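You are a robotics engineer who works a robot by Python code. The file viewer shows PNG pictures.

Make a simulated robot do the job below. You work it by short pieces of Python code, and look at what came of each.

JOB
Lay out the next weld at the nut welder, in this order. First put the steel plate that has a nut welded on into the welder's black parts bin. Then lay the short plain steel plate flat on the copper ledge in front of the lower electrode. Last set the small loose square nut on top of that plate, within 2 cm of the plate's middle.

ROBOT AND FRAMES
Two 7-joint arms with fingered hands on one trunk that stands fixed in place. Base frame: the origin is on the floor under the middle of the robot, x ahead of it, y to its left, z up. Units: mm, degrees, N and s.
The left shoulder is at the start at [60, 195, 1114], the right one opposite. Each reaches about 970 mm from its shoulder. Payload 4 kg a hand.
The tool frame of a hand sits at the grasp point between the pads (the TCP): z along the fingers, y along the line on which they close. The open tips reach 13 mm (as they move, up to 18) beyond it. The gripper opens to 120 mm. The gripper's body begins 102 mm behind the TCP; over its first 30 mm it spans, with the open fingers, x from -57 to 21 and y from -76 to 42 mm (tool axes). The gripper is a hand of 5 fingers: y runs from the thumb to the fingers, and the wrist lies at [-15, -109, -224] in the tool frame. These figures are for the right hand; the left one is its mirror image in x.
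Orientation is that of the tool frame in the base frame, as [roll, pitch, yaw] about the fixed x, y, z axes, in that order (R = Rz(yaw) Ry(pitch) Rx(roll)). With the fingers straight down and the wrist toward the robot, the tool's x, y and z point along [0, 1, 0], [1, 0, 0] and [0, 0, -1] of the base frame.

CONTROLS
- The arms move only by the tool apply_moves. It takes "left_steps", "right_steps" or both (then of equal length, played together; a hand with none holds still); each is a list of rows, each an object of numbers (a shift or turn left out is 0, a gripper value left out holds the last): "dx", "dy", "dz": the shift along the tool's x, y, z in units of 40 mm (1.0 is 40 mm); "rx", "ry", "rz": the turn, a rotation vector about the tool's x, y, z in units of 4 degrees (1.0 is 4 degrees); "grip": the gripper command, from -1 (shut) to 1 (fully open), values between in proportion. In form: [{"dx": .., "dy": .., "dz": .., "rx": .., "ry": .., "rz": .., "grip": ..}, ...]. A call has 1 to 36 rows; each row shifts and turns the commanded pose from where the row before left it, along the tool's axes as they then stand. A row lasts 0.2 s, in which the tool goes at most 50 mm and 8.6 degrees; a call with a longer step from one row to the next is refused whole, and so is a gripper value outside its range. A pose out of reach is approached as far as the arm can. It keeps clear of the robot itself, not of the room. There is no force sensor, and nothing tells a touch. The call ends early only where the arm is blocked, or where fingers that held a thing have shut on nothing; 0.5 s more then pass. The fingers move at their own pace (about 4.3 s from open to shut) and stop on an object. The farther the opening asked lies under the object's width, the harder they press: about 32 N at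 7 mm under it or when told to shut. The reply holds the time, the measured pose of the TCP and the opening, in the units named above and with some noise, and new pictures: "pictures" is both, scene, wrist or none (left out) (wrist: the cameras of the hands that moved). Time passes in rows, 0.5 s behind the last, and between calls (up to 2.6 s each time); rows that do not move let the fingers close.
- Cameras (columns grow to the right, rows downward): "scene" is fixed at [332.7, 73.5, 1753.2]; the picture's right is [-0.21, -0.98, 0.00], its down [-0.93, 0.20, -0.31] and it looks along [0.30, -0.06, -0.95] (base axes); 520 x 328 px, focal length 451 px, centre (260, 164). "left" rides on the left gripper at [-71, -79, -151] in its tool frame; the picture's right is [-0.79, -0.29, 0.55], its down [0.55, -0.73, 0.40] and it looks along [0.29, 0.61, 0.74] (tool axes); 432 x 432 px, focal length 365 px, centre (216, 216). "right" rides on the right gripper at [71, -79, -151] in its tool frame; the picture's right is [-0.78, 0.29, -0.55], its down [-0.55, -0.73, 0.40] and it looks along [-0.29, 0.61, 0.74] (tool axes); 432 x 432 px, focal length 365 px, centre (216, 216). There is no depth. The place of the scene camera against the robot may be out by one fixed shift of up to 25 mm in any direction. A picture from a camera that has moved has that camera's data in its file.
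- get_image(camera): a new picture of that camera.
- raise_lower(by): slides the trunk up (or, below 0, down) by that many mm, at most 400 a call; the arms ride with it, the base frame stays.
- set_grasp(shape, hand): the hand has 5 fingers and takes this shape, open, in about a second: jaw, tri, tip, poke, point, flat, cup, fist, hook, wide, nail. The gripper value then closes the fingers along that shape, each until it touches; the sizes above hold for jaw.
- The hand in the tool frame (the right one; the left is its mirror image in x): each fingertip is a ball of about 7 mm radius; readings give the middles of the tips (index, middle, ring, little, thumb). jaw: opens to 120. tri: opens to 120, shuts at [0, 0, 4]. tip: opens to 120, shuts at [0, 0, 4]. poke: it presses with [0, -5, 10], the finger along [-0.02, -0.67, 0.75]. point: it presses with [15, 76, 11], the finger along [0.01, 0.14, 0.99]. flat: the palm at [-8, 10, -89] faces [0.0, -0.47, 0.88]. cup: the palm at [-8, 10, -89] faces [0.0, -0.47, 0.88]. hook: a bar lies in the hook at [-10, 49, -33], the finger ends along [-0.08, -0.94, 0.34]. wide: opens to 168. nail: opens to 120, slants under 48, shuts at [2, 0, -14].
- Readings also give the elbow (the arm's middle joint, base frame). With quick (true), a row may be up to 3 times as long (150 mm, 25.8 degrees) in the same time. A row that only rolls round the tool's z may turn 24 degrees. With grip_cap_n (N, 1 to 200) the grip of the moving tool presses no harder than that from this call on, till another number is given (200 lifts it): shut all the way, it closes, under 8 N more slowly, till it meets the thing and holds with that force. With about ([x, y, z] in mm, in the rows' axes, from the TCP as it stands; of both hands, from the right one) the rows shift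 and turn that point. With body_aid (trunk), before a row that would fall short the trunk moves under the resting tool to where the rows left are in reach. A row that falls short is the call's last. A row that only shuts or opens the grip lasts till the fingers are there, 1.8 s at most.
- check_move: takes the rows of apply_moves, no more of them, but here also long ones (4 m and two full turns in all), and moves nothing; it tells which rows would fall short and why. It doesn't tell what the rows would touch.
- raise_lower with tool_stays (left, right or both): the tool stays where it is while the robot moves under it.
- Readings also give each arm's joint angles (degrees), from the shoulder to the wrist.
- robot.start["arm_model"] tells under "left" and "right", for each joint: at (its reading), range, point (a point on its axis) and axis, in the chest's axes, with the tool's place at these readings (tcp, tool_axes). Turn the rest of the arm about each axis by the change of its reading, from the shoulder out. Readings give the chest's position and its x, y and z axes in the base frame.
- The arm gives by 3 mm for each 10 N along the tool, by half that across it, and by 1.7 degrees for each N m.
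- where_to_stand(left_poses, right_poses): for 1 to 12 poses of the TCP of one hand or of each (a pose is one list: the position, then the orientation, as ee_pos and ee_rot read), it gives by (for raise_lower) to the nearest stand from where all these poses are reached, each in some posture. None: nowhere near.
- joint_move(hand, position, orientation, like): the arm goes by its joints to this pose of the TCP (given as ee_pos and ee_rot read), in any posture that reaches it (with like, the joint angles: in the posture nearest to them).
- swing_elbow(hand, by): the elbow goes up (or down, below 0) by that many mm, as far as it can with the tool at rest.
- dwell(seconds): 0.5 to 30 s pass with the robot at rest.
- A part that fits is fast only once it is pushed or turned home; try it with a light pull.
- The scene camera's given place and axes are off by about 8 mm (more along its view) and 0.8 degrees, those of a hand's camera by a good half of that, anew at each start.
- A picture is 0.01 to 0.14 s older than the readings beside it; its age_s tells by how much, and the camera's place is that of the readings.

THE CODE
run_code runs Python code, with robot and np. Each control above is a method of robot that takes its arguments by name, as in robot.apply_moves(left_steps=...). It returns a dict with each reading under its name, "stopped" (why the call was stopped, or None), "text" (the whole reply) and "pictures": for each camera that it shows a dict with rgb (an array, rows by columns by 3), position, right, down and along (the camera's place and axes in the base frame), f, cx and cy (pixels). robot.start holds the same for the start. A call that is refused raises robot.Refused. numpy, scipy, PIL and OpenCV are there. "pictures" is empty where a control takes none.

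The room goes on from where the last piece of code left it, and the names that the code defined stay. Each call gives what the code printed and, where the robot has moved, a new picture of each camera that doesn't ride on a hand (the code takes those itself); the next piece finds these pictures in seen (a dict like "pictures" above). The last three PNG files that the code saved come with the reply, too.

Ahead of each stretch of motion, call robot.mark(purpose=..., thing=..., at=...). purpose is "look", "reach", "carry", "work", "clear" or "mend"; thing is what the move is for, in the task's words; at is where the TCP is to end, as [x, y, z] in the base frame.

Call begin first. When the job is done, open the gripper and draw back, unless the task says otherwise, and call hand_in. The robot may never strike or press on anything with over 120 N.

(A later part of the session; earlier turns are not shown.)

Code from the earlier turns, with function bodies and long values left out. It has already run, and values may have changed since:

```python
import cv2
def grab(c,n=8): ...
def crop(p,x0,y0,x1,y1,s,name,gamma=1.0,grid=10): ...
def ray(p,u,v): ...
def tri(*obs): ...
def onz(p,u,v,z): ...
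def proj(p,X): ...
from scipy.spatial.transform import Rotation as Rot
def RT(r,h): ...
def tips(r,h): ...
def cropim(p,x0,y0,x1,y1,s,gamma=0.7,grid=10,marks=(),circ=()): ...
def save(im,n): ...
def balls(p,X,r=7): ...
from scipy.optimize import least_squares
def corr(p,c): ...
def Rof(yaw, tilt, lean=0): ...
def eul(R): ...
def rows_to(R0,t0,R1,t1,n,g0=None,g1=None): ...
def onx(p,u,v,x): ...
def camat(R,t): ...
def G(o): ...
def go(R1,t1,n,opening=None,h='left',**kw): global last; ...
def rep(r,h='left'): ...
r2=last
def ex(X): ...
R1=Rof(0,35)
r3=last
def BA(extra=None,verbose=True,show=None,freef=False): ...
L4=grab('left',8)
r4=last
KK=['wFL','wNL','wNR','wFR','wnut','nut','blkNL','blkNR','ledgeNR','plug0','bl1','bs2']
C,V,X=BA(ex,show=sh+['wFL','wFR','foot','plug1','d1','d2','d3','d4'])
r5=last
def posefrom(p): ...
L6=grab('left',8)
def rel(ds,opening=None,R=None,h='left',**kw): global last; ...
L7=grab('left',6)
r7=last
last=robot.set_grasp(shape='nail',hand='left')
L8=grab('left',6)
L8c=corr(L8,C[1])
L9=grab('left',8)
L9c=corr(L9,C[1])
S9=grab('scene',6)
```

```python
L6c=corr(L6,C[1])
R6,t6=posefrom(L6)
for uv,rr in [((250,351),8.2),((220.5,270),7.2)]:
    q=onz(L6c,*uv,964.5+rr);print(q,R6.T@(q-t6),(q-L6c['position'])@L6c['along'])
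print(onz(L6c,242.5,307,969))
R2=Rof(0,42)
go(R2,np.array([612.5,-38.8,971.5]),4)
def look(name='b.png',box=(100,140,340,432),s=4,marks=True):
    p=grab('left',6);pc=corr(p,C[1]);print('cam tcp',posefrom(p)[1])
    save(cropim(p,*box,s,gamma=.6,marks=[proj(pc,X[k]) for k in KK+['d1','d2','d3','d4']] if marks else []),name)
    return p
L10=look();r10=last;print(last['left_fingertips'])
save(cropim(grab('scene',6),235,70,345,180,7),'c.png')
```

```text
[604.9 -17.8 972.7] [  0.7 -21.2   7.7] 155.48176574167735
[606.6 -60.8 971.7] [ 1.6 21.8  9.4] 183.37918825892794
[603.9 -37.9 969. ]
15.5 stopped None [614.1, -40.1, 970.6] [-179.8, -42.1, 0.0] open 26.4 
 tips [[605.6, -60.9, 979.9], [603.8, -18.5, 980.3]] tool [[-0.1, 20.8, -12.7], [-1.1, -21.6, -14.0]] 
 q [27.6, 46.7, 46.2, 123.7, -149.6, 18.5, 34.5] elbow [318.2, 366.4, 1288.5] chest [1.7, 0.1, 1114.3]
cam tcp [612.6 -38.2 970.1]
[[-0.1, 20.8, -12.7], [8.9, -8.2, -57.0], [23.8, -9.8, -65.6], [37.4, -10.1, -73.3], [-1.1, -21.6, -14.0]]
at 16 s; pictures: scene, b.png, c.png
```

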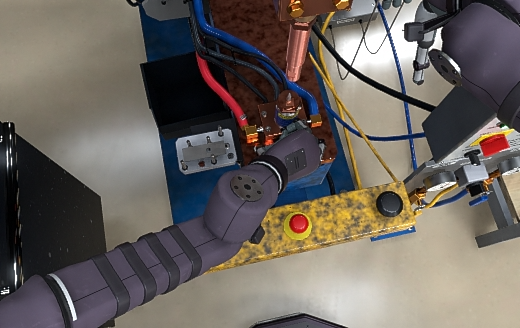

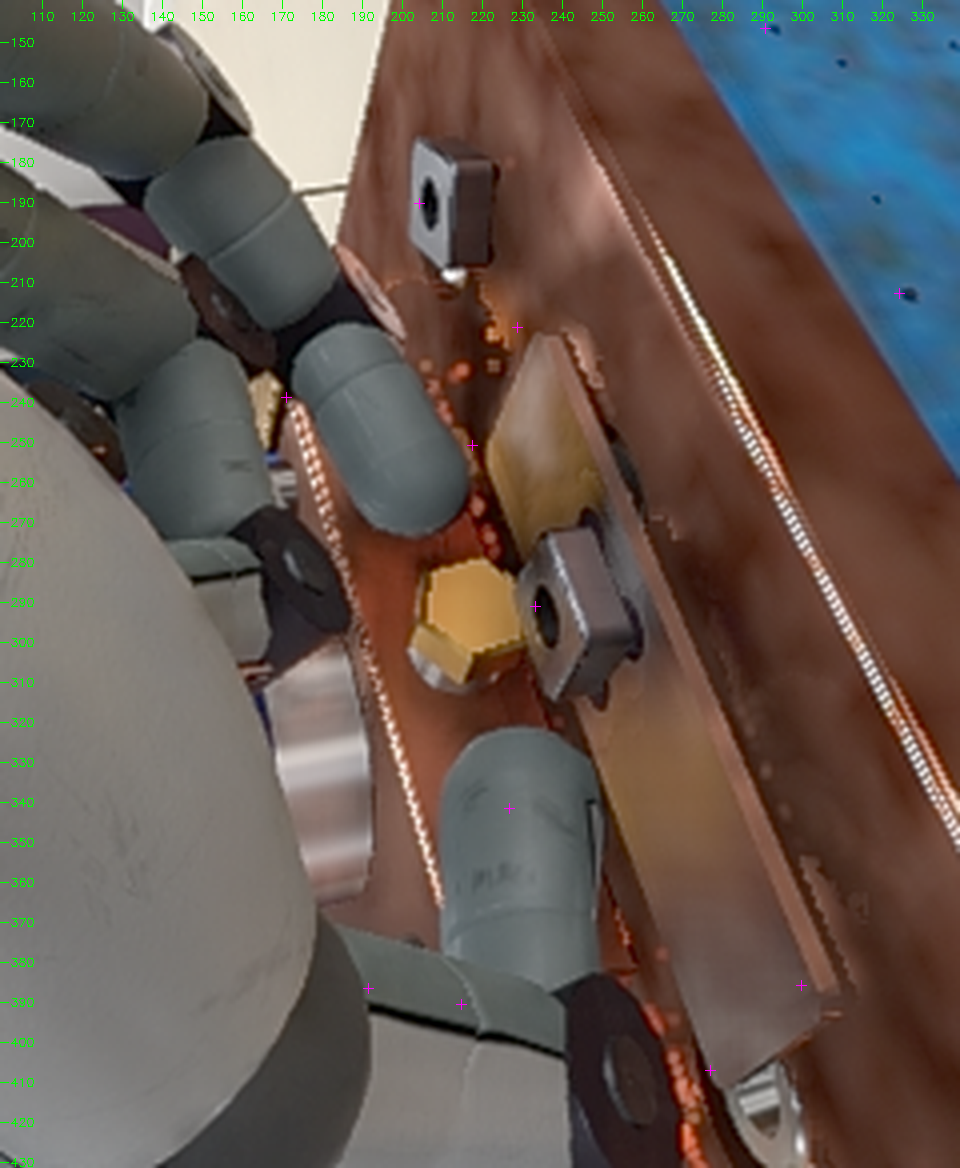

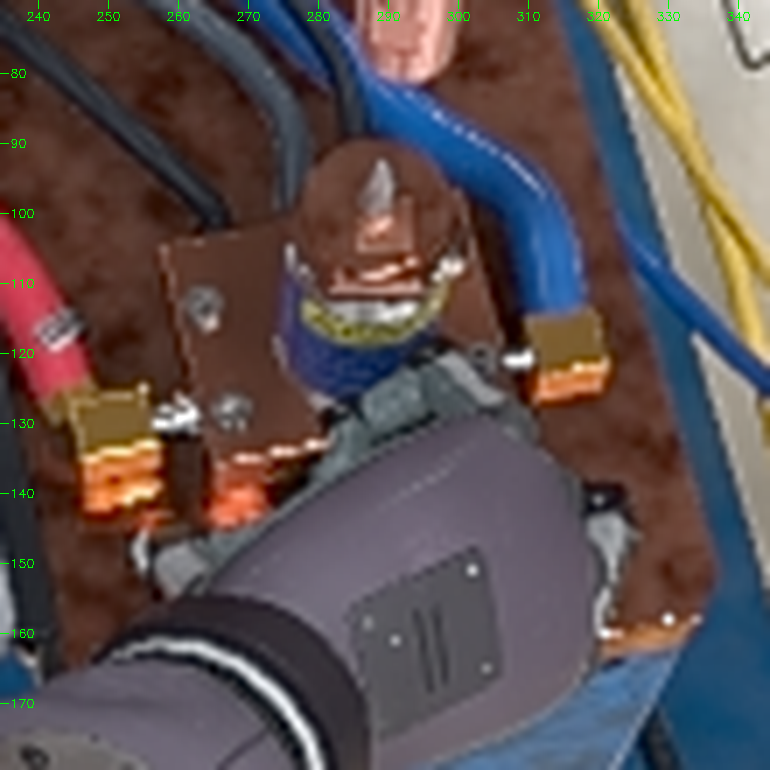

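```python
rel([[-.3,.3,-4],[-.2,.2,-2.5]],R=R2)
L11=look();r11=last;print(last['left_fingertips'])
```

```text
16.3 stopped None [612.6, -38.5, 966.1] [-179.8, -42.1, 0.0] open 26.3 
 tips [[604.1, -59.3, 975.4], [602.3, -16.9, 975.8]] tool [[-0.1, 20.8, -12.7], [-1.1, -21.6, -14.0]] 
 q [29.4, 49.0, 48.1, 124.2, -148.1, 20.6, 31.1] elbow [320.7, 378.0, 1274.7] chest [1.4, -0.2, 1114.2]
cam tcp [612.  -38.3 966.6]
[[-0.1, 20.8, -12.7], [8.9, -8.2, -57.0], [23.8, -9.8, -65.6], [37.4, -10.1, -73.3], [-1.1, -21.6, -14.0]]
at 16 s; pictures: scene, b.png
```

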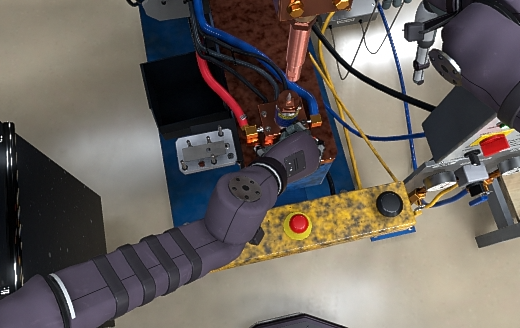

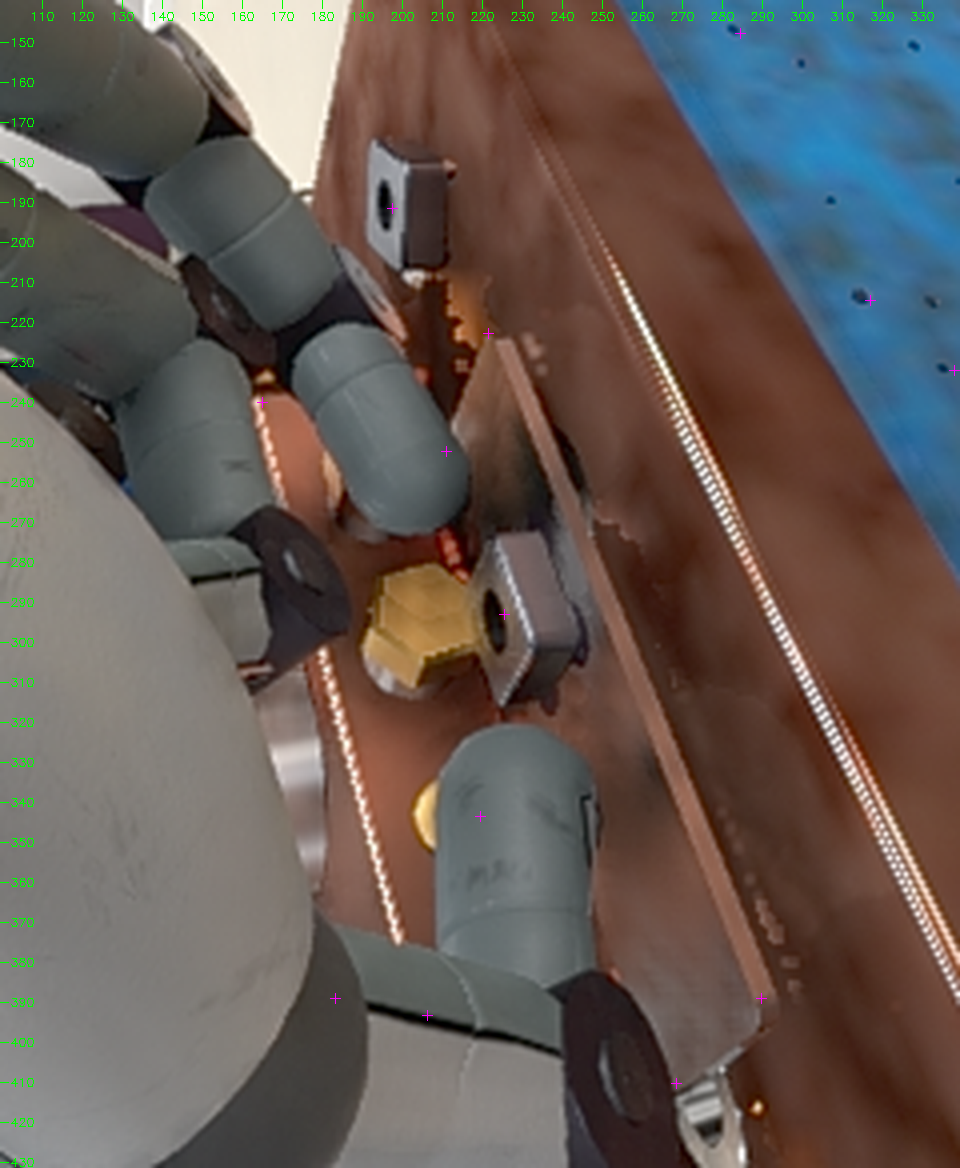

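```python
rel([[0,0,-1.7],[0,0,0],[0,0,0]],opening=[None,0,0],R=R2,grip_cap_n=5)
L12=look(marks=False);r12=last;print(last['left_fingertips'])
```

```text
18.4 stopped None [613.4, -36.6, 966.8] [-179.8, -42.2, -0.1] open 8.2 
 tips [[603.3, -46.3, 974.9], [603.2, -23.2, 976.9]] tool [[-2.0, 9.7, -12.8], [-0.8, -13.4, -14.3]] 
 q [29.5, 49.0, 48.2, 124.2, -148.0, 20.5, 30.9] elbow [320.7, 378.0, 1274.7] chest [1.1, 0.0, 1113.9]
cam tcp [612.3 -37.3 965.5]
[[-2.0, 9.7, -12.8], [7.5, -7.8, -65.5], [24.0, -8.4, -74.1], [37.5, -9.0, -81.4], [-0.8, -13.4, -14.3]]
at 18 s; pictures: scene, b.png
```

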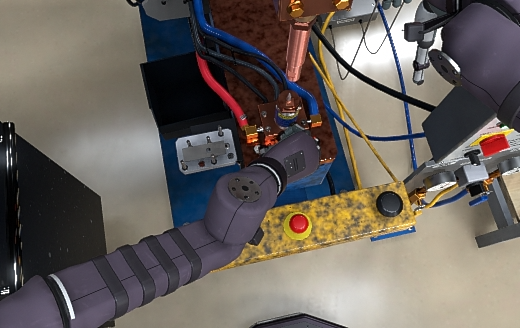

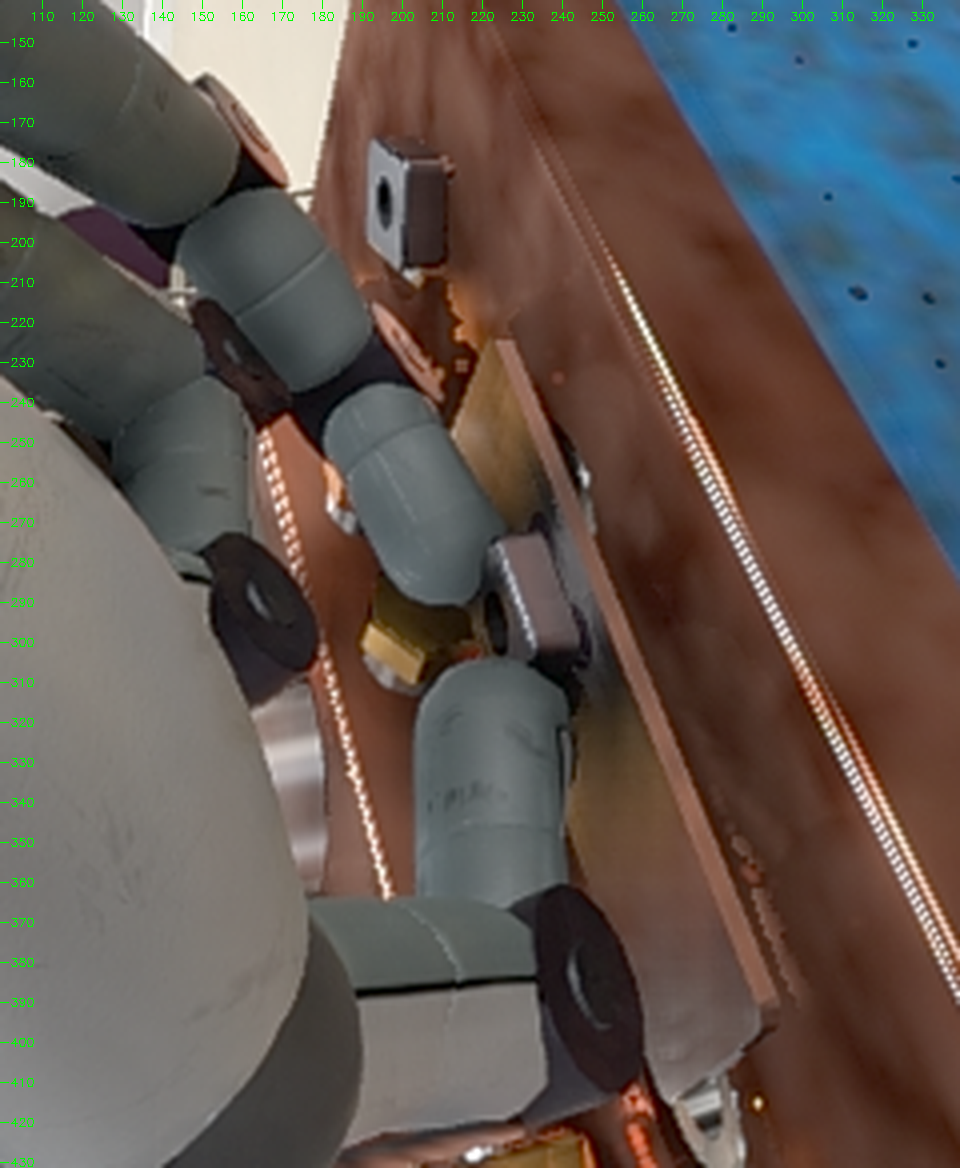

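```python
robot.mark(purpose='carry',thing='steel plate with the nut welded on',at=[770,145,900])
rel([[-1,0,6],[-1,0,8]],R=R2)
L13=look(marks=False);r13=last;print(last['left_fingertips'])
```

```text
19.5 stopped None [611.1, -39.3, 979.5] [-179.8, -42.2, -0.1] open 7.7 
 tips [[601.0, -49.0, 987.6], [600.8, -26.5, 988.3]] tool [[-2.0, 9.7, -12.8], [-1.8, -12.8, -13.4]] 
 q [28.8, 46.7, 48.5, 124.6, -145.9, 19.5, 30.9] elbow [314.5, 371.4, 1288.6] chest [1.5, -0.3, 1113.9]
cam tcp [612.  -38.6 978. ]
[[-2.0, 9.7, -12.8], [8.3, -7.1, -64.9], [23.7, -7.2, -74.3], [38.2, -9.0, -80.3], [-1.8, -12.8, -13.4]]
at 19 s; pictures: scene, b.png
```

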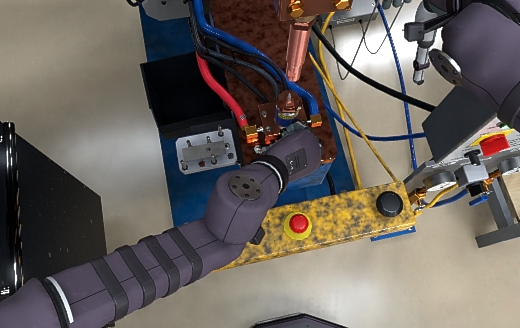

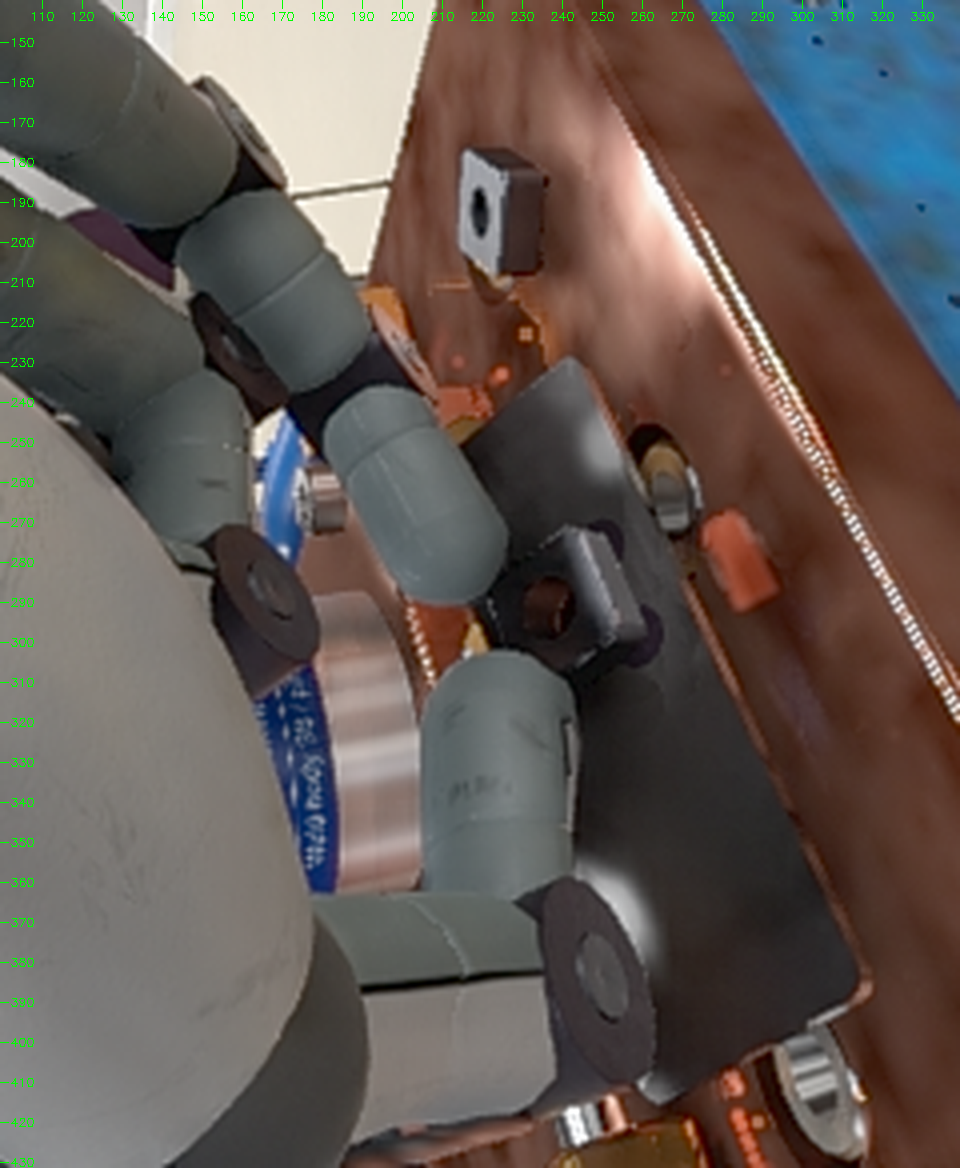

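```python
def pnp(p,M,uv,c0):
    M=np.array(M,float)
    def f(x): return (proj(p,Rot.from_rotvec(x[3:]).apply(M-c0)+c0+x[:3])-np.array(uv)).ravel()
    s=least_squares(f,np.zeros(6));return s.x,np.abs(s.fun).max()
M=[X['wNR'],X['wNL'],X['wFL'],X['wnut'],[596.8,-45.2,968.9],[598,-30.1,968.9]]
L13c=corr(L13,C[1])
x,e=pnp(L13c,M,[(242,228.5),(315,386),(263,415.5),(236.5,291),(240.5,271),(254,299)],X['wnut'])
print(x[:3],np.degrees(x[3:]),e)
W=Rot.from_rotvec(x[3:]).apply(np.array(M)-X['wnut'])+X['wnut']+x[:3];print(W)
R13,t13=posefrom(L13);print((W-t13)@R13)
Rp=Rot.from_rotvec(x[3:]).as_matrix()
for uv,y in [((211,275.5),9.7),((224.5,321.5),-11.5)]:
    o,d=ray(L13c,*uv);ot=R13.T@(o-t13);dt=R13.T@d;q=ot+dt*(y-ot[1])/dt[1];print('ball tool',q,'in plate',Rp.T@(R13@q+t13-W[3]))
for q in np.array(r13['left_fingertips'])[[0,4]]: print('reading in plate',Rp.T@(R13@q+t13-W[3]))
save(cropim(grab('left',12),180,230,290,350,9,gamma=.45),'a.png')
```

```text
[-1.6  0.8  7.5] [  1.9 -30.    2.1] 2.305599731008158
[[594.  -65.9 965.6]
 [590.3   7.6 967. ]
 [614.3   7.9 978.5]
 [602.8 -38.  976.4]
 [596.5 -44.6 972.4]
 [596.9 -29.5 973.4]]
[[-21.6  27.3  -3. ]
 [-23.6 -46.1  -6.3]
 [  2.  -46.5   1.3]
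 [ -7.9  -0.6  -4.9]
 [-15.2   6.   -6.3]
 [-14.3  -9.1  -6.7]]
ball tool [ -1.9   9.7 -10.3] in plate [  4.4 -10.2   6.8]
ball tool [ -0.4 -11.5  -9.1] in plate [ 6.7 10.9  5.2]
reading in plate [  3.8 -10.1   9.3]
reading in plate [ 4.5 12.4  9.1]
at 19 s; pictures: a.png
```

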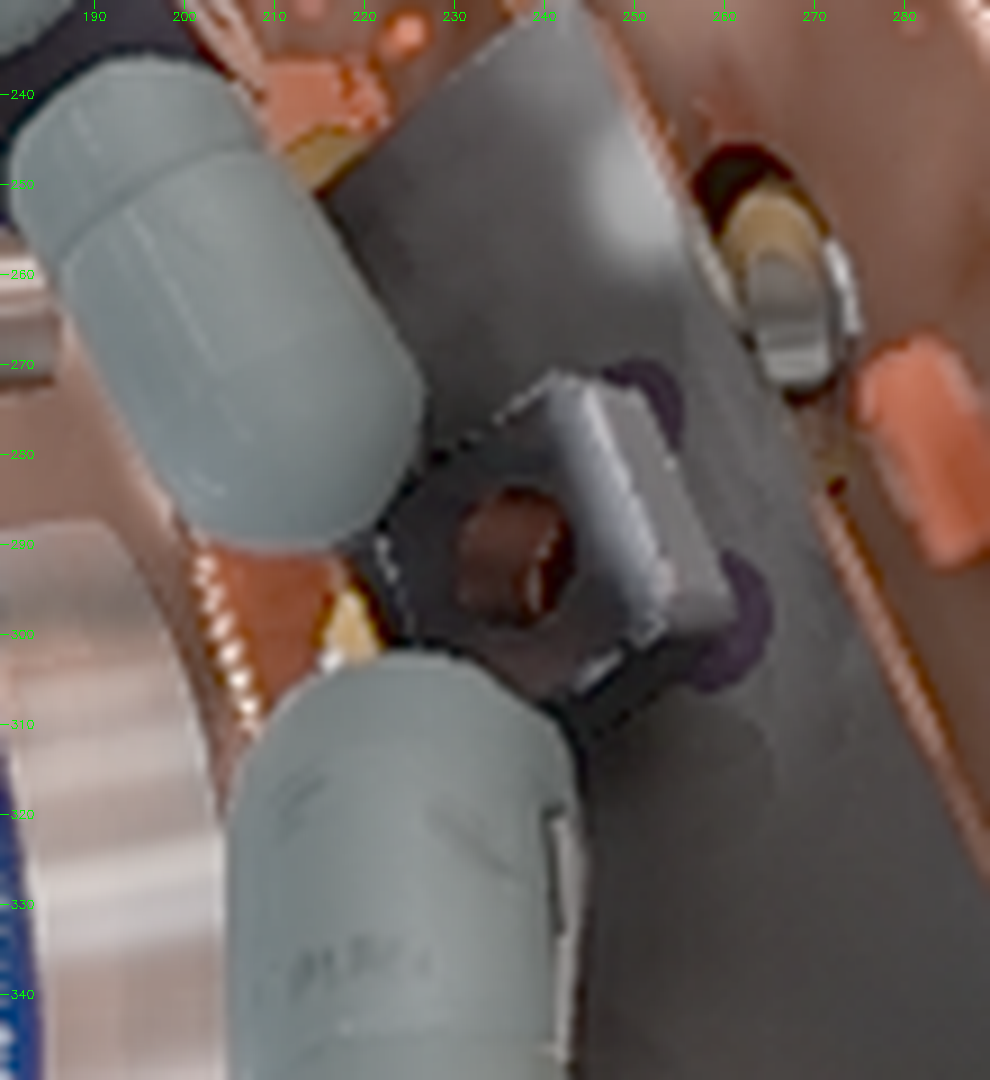

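```python
robot.mark(purpose='mend',thing='steel plate with the nut welded on',at=[608,-38,966])
rel([[.5,0,-7],[.5,0,-4.3],[0,0,0]],opening=[None,None,24],R=R2)
L14=look();r14=last;print(last['left_fingertips'])
```

```text
21.2 stopped None [611.3, -38.9, 968.6] [-179.8, -42.2, 0.0] open 25.5 
 tips [[600.3, -58.2, 978.5], [600.4, -19.3, 977.8]] tool [[-1.5, 19.2, -14.8], [-1.9, -19.6, -14.1]] 
 q [29.5, 48.8, 48.5, 124.4, -147.5, 20.6, 30.7] elbow [320.8, 375.9, 1277.2] chest [1.5, -0.2, 1113.9]
cam tcp [612.1 -37.8 967.8]
[[-1.5, 19.2, -14.8], [7.7, -7.7, -56.6], [24.8, -10.2, -66.6], [37.1, -11.2, -73.0], [-1.9, -19.6, -14.1]]
at 21 s; pictures: scene, b.png
```

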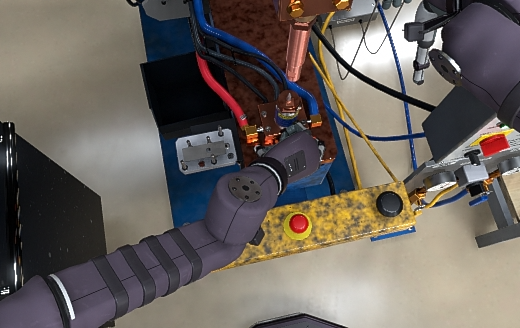

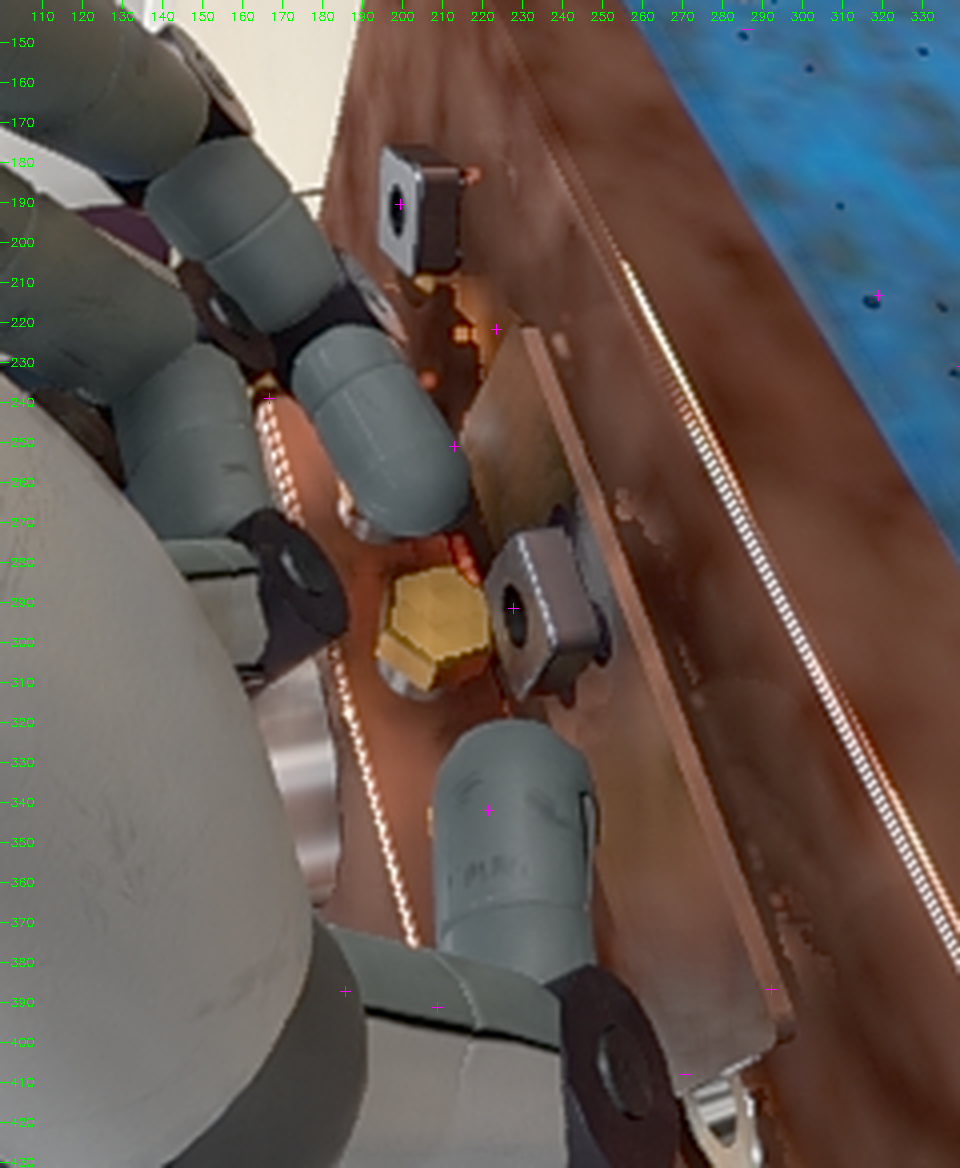

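```python
def path(R0,steps,h='left',check=False,**kw):
    # steps: list of (delta base, R after or None, opening or None)
    global last
    R=R0.copy();rows=[]
    for d,Rn,o in steps:
        v=R.T@np.array(d,float)/40;row=dict(dx=v[0],dy=v[1],dz=v[2])
        if Rn is not None:
            w=np.degrees(Rot.from_matrix(R.T@Rn).as_rotvec())/4;row.update(rx=w[0],ry=w[1],rz=w[2]);R=Rn
        if o is not None: row['grip']=G(o)
        rows.append({k:float(v) for k,v in row.items()})
    if check: return robot.check_move(**{h+'_steps':rows})
    last=robot.apply_moves(**{h+'_steps':rows},**kw);rep(last,h);return last
path(R2,[([-4,0,0],Rof(0,38),None),([-2.7,0,-1],Rof(0,35),None),([0,0,-2.6],None,None)])
L15=look('a.png');r15=last
save(cropim(grab('scene',6),235,70,345,180,7),'c.png')
```

```text
22.3 stopped None [604.5, -39.1, 965.2] [-179.6, -35.3, -0.3] open 25.4 
 tips [[596.1, -58.5, 975.7], [594.8, -19.5, 975.7]] tool [[-0.7, 19.3, -13.5], [-1.9, -19.6, -14.1]] 
 q [23.3, 43.1, 42.4, 123.0, -135.3, 12.6, 28.6] elbow [311.3, 349.5, 1308.7] chest [1.5, -0.3, 1113.9]
cam tcp [606.5 -38.7 964.3]
at 22 s; pictures: scene, a.png, c.png
```

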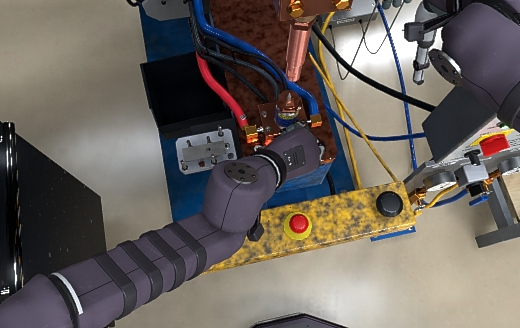

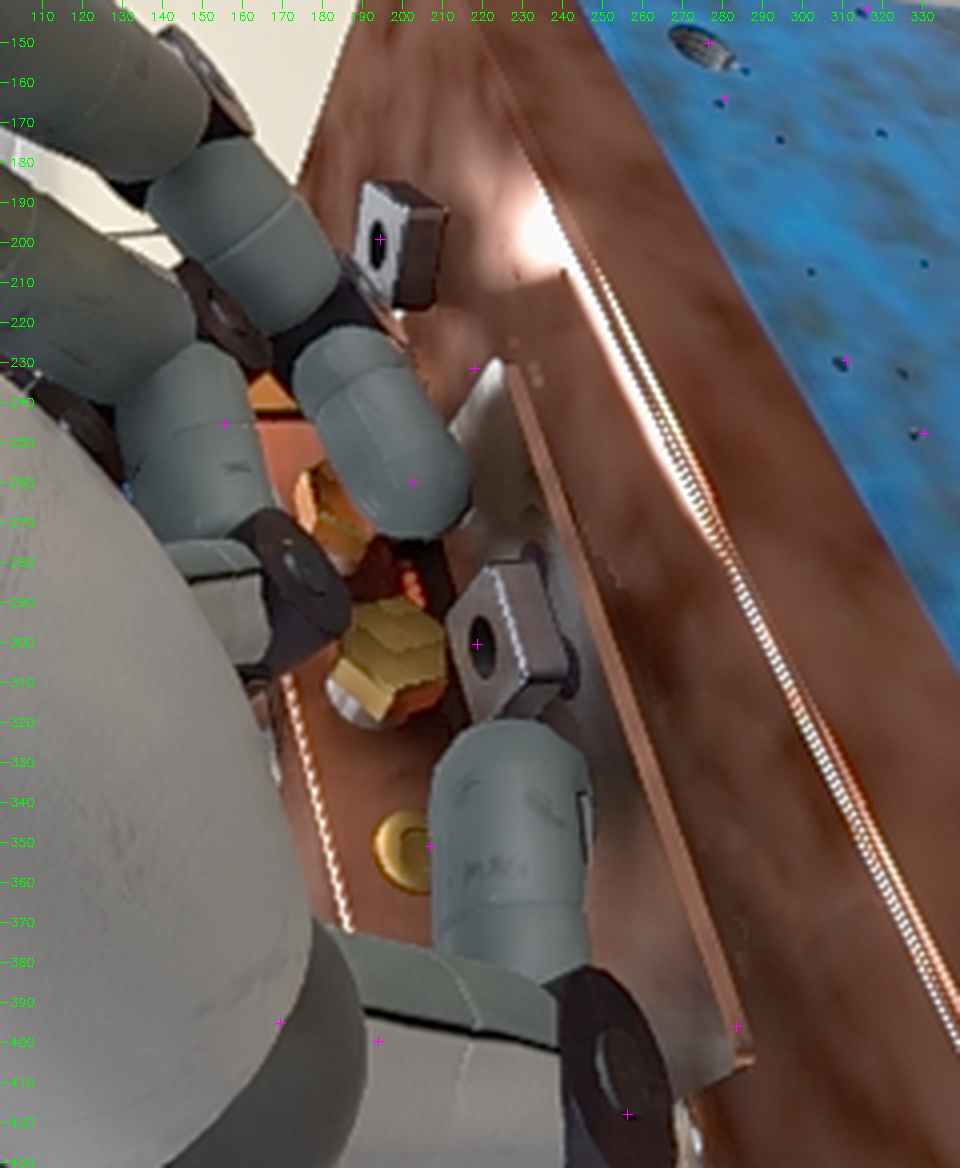

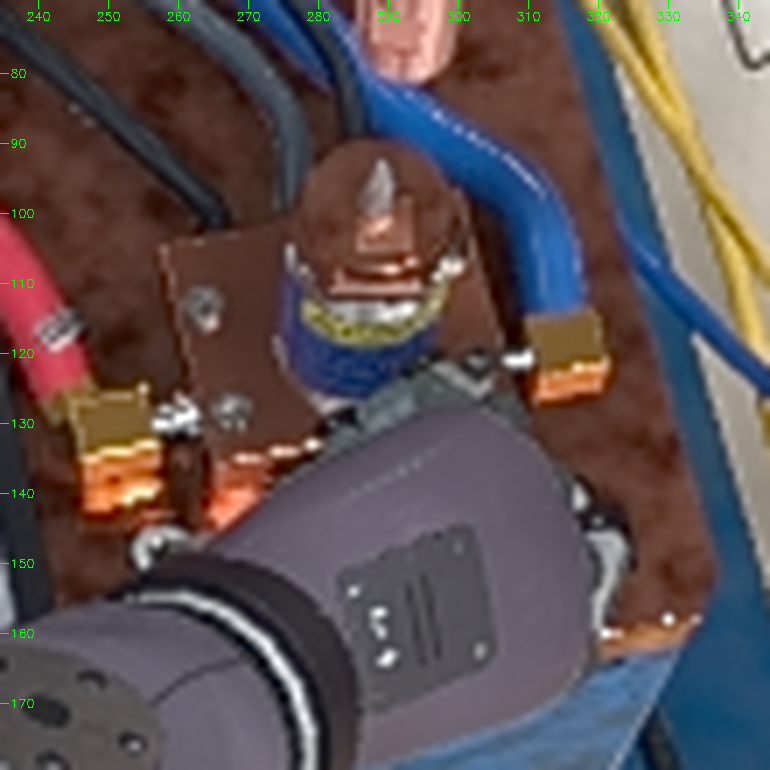

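```python
rel([[0,0,-.7],[0,0,0],[0,0,0]],opening=[0,0,0],R=R1,grip_cap_n=5)
L16=look('a.png',marks=False);r16=last
robot.mark(purpose='carry',thing='steel plate with the nut welded on',at=[770,145,900])
if last['left_opening']>5:
    rel([[0,0,6],[-1,0,8],[-1,0,6]],R=R1)
    L17=look('b.png',marks=False);r17=last
```

```text
24.5 stopped None [604.1, -39.2, 965.0] [-179.6, -35.3, -0.3] open 9.1 
 tips [[593.9, -47.3, 973.9], [595.2, -23.4, 975.9]] tool [[-3.1, 8.1, -13.2], [-1.0, -15.9, -14.0]] 
 q [23.3, 43.0, 42.4, 123.0, -135.2, 12.6, 28.5] elbow [307.5, 346.6, 1313.0] chest [1.0, -0.1, 1113.9]
cam tcp [606.1 -37.6 965.4]
25.7 stopped None [603.2, -39.3, 983.1] [-179.6, -35.2, -0.3] open 5.5 
 tips [[592.7, -43.5, 993.3], [593.9, -24.1, 994.5]] tool [[-2.7, 4.2, -14.4], [-1.1, -15.3, -14.6]] 
 q [21.5, 39.4, 41.5, 123.4, -131.8, 10.6, 28.1] elbow [295.1, 345.9, 1328.3] chest [1.5, -0.3, 1113.9]
cam tcp [603.6 -38.  980.9]
at 26 s; pictures: scene, a.png, b.png
```

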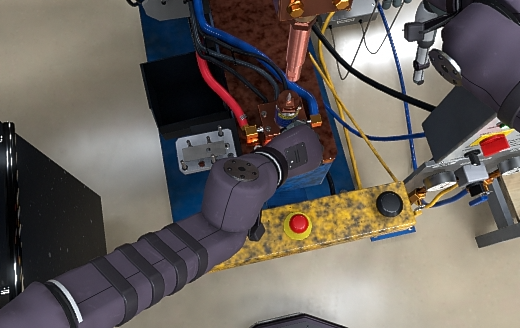

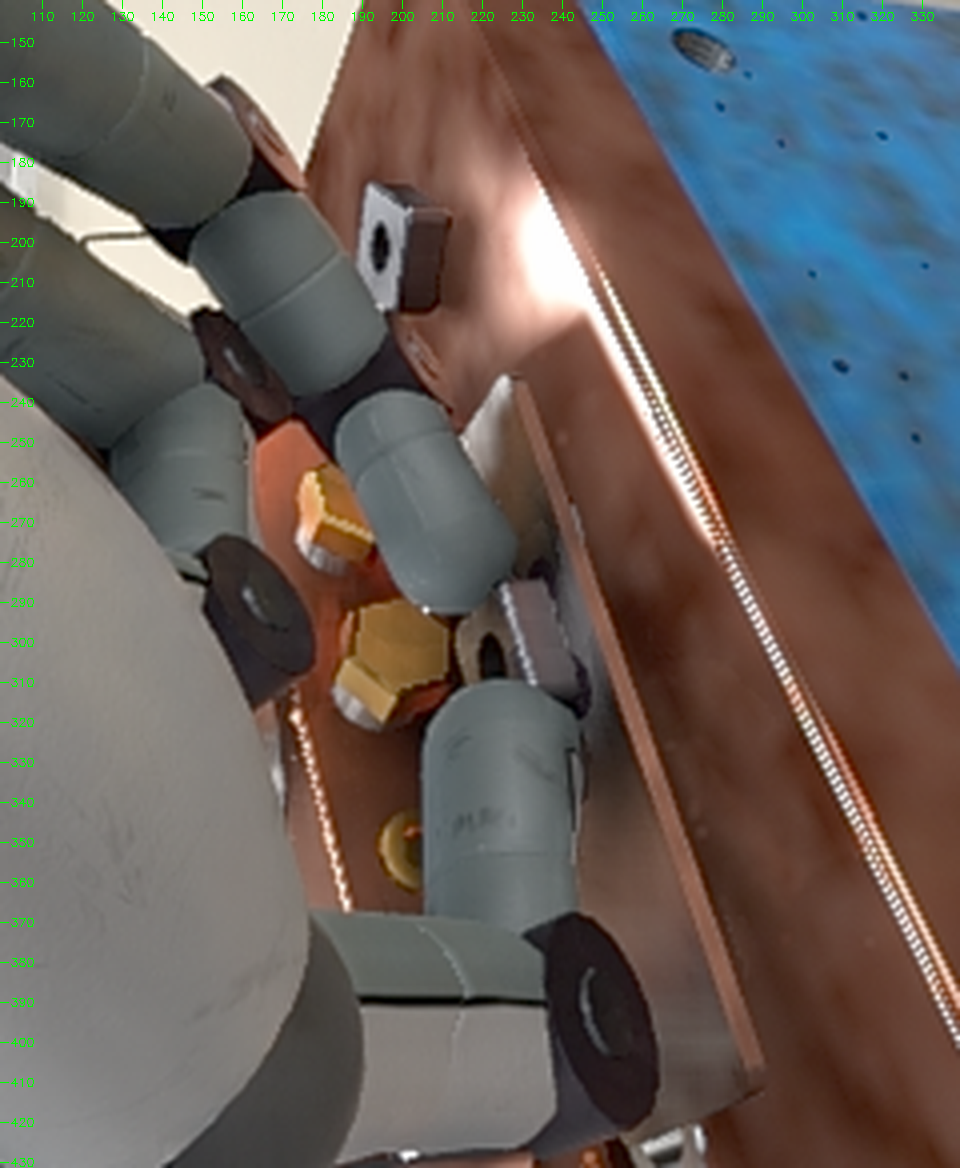

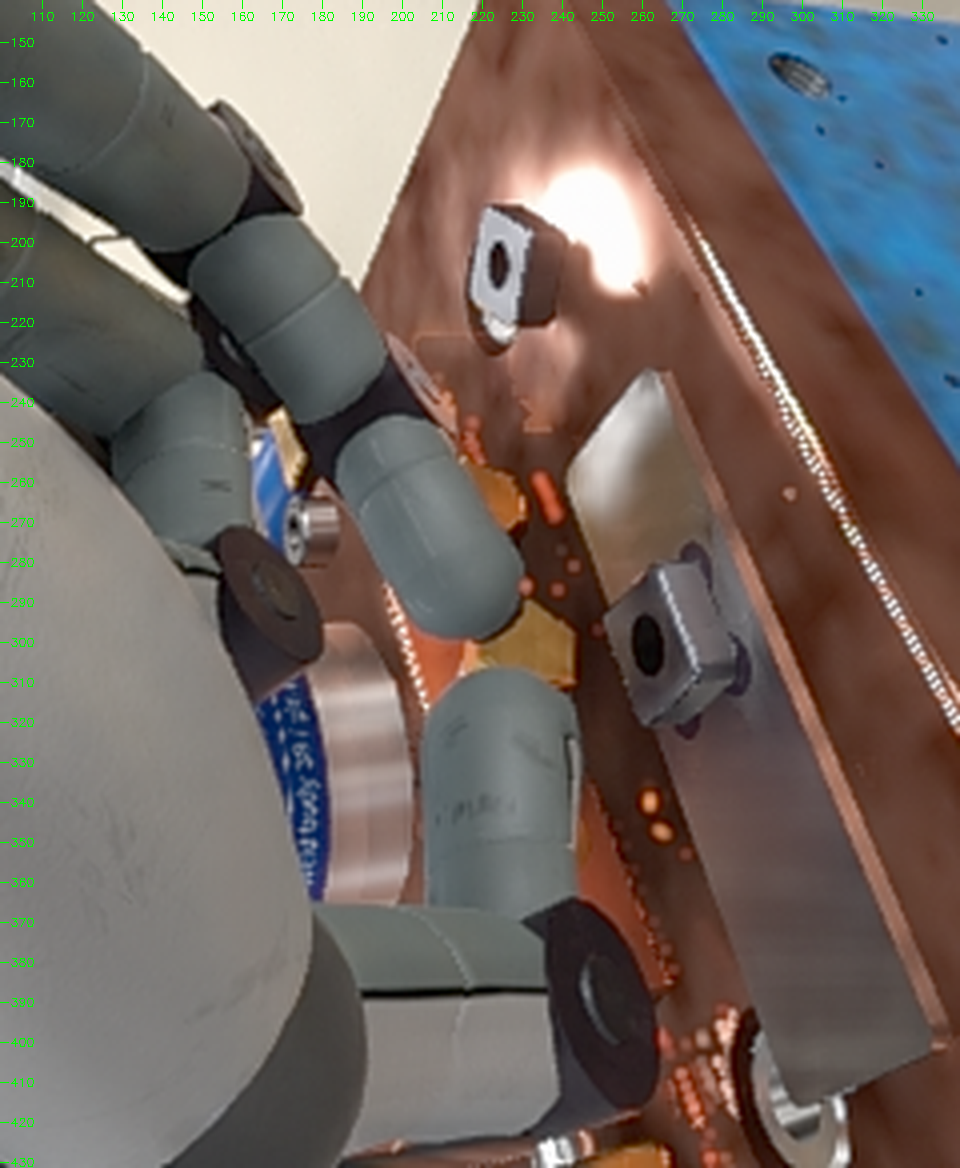

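```python
def blob(p,uv,rad=6,it=3):
    g=p['rgb'].mean(2);u,v=uv
    gs=cv2.GaussianBlur(g,(0,0),1.0)
    x0,y0=int(round(u))-rad,int(round(v))-rad
    w=gs[y0:y0+2*rad+1,x0:x0+2*rad+1];j,i=np.unravel_index(w.argmin(),w.shape)
    u,v=x0+i,y0+j;R_=12
    w=g[v-R_:v+R_+1,u-R_:u+R_+1];lo=g[v,u];th=lo+0.45*(np.median(w)-lo)
    n,lab=cv2.connectedComponents((w<th).astype(np.uint8));m=(lab==lab[R_,R_])*(th-w)
    yy,xx=np.mgrid[-R_:R_+1,-R_:R_+1]
    return np.array([u+(m*xx).sum()/m.sum(),v+(m*yy).sum()/m.sum()]),int((m>0).sum())
def refine(p,keys=('d1','d2','d3','d4','nut'),extra=()):
    pc=corr(p,C[1]);ob=[(X[k],blob(p,proj(pc,X[k]))[0]) for k in keys]+list(extra)
    f=lambda x:np.concatenate([x/np.array([1,1,1,.12,.12,.12])]+[(proj(corr(pc,x),P_)-uv)/.4 for P_,uv in ob])
    s=least_squares(f,np.zeros(6),loss='soft_l1');return corr(pc,s.x),corr(p,s.x),np.abs(s.fun[6:]).max()*.4
for nm,p,uv,bl in [('L4',L4,(256.8,313.8),None),('L6',L6,(242.5,307),None),('L9',L9,(260,305),None),('L10',L10,(236,294),None),('L12',L12,(223.3,295),[(210.5,275.5),(223,323)]),('L14',L14,(228,293.3),None),('L15',L15,(220,301),None),('L16',L16,(222,306),[(212.5,277),(225,329)]),('L17',L17,(261.3,300.7),None)]:
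    pc,pr,e=refine(p);R_,t_=posefrom(pr)
    print(nm,'err',round(e,1),'tcp',t_,'nut',onz(pc,*uv,969),'' if bl is None else [onz(pc,*b,z) for b,z in zip(bl,(971.9,972.6))])
pc=refine(L17)[0]
print([onz(pc,*uv,964.6) for uv in [(262,231),(333,399),(298,416),(241,256)]])
```

```text
L4 err 14.0 tcp [588.3 -38.3 992.5] nut [604.  -38.8 969. ] 
L6 err 0.2 tcp [600.  -39.5 979.2] nut [605.1 -39.  969. ] 
L9 err 12.6 tcp [597.5 -37.7 989.4] nut [603.1 -37.6 969. ] 
L10 err 0.5 tcp [612.6 -38.4 971.3] nut [605.2 -37.8 969. ] 
L12 err 0.9 tcp [612.  -37.1 965.7] nut [605.  -37.2 969. ] [array([604.5, -47.3, 971.9]), array([606.5, -25.5, 972.6])]
L14 err 0.3 tcp [611.3 -37.9 967.3] nut [602.7 -37.6 969. ] 
L15 err 0.5 tcp [605.1 -38.  964.5] nut [602.4 -37.5 969. ] 
L16 err 0.4 tcp [604.6 -38.  965.1] nut [602.8 -35.5 969. ] [array([597.2, -46.9, 971.9]), array([600.3, -23.9, 972.6])]
L17 err 0.2 tcp [602.8 -38.7 982.4] nut [596.6 -34.4 969. ] 
[array([580.6, -61.3, 964.6]), array([586.2,  11.9, 964.6]), array([610.4,  10.2, 964.6]), array([603.8, -64.4, 964.6])]
at 26 s; pictures: none, as the robot has not moved
```

```python
robot.mark(purpose='mend',thing='steel plate with the nut welded on',at=[601,-35.4,964])
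R3=Rof(0,32)
path(R1,[([-.6,1.1,-3],Rof(0,34),24),([-.6,1.1,-3],Rof(0,33),24),([-.5,1.1,-4],R3,24),([0,0,-4],None,24),([0,0,-3],None,24)])
L18=look('a.png');r18=last
pc,pr,e=refine(L18);print(e,posefrom(pr)[1]);uv=blob(L18,proj(pc,[596.6,-34.4,969]))[0];print(uv,onz(pc,*uv,969))
```

```text
27.1 stopped None [601.0, -36.2, 964.1] [-179.5, -32.0, -0.3] open 23.0 
 tips [[593.7, -57.2, 973.8], [593.8, -16.5, 976.5]] tool [[-1.0, 20.9, -12.2], [0.4, -19.8, -14.2]] 
 q [18.2, 39.1, 36.8, 122.4, -127.4, 7.4, 26.3] elbow [299.9, 335.0, 1333.3] chest [1.5, -0.3, 1113.9]
cam tcp [601.4 -34.8 965. ]
0.23288418331728167 [601.5 -34.8 965.3]
[224.  298.1] [596.7 -34.3 969. ]
at 27 s; pictures: scene, a.png
```

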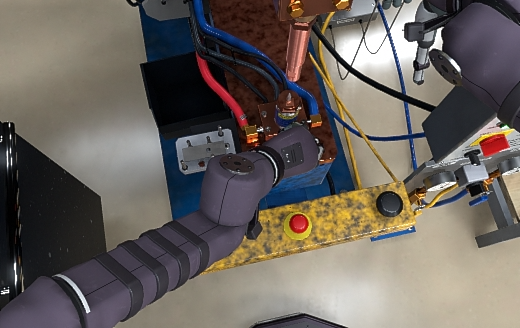

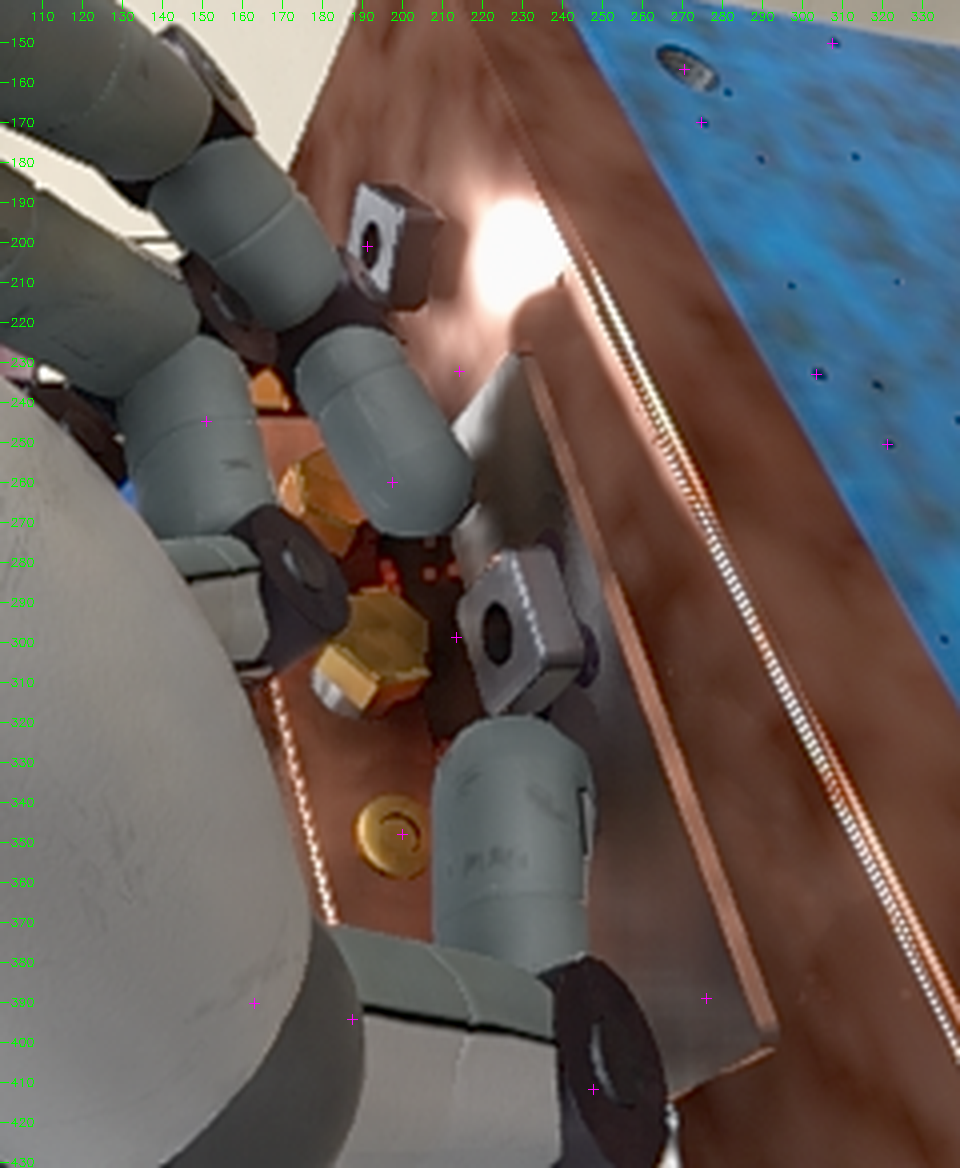

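```python
rel([[0,0,-1.6],[0,0,0],[0,0,0]],opening=[None,0,0],R=R3,grip_cap_n=5)
L19=look('a.png',marks=False);r19=last
robot.mark(purpose='carry',thing='steel plate with the nut welded on',at=[770,145,900])
if last['left_opening']>6:
    rel([[0,0,3],[0,0,4],[0,0,4]],R=R3)
    L20=look('b.png',marks=False);r20=last
```

```text
29.3 stopped None [601.7, -35.6, 964.3] [-179.5, -32.0, -0.4] open 8.0 
 tips [[593.0, -43.7, 973.4], [593.6, -20.2, 975.6]] tool [[-2.5, 8.1, -12.4], [-1.0, -15.5, -13.8]] 
 q [18.4, 39.2, 37.0, 122.5, -127.6, 7.5, 26.3] elbow [300.1, 336.4, 1332.9] chest [1.1, -0.2, 1113.9]
cam tcp [600.6 -34.7 964.1]
30.6 stopped None [602.9, -34.4, 974.6] [-179.5, -32.0, -0.3] open 6.1 
 tips [[593.4, -39.4, 985.4], [594.9, -19.1, 986.1]] tool [[-2.3, 4.9, -14.2], [-0.8, -15.4, -13.9]] 
 q [16.7, 37.1, 35.4, 122.5, -125.3, 5.9, 25.8] elbow [293.2, 328.6, 1346.4] chest [1.5, -0.3, 1113.9]
cam tcp [602.  -33.1 973.7]
at 31 s; pictures: scene, a.png, b.png
```

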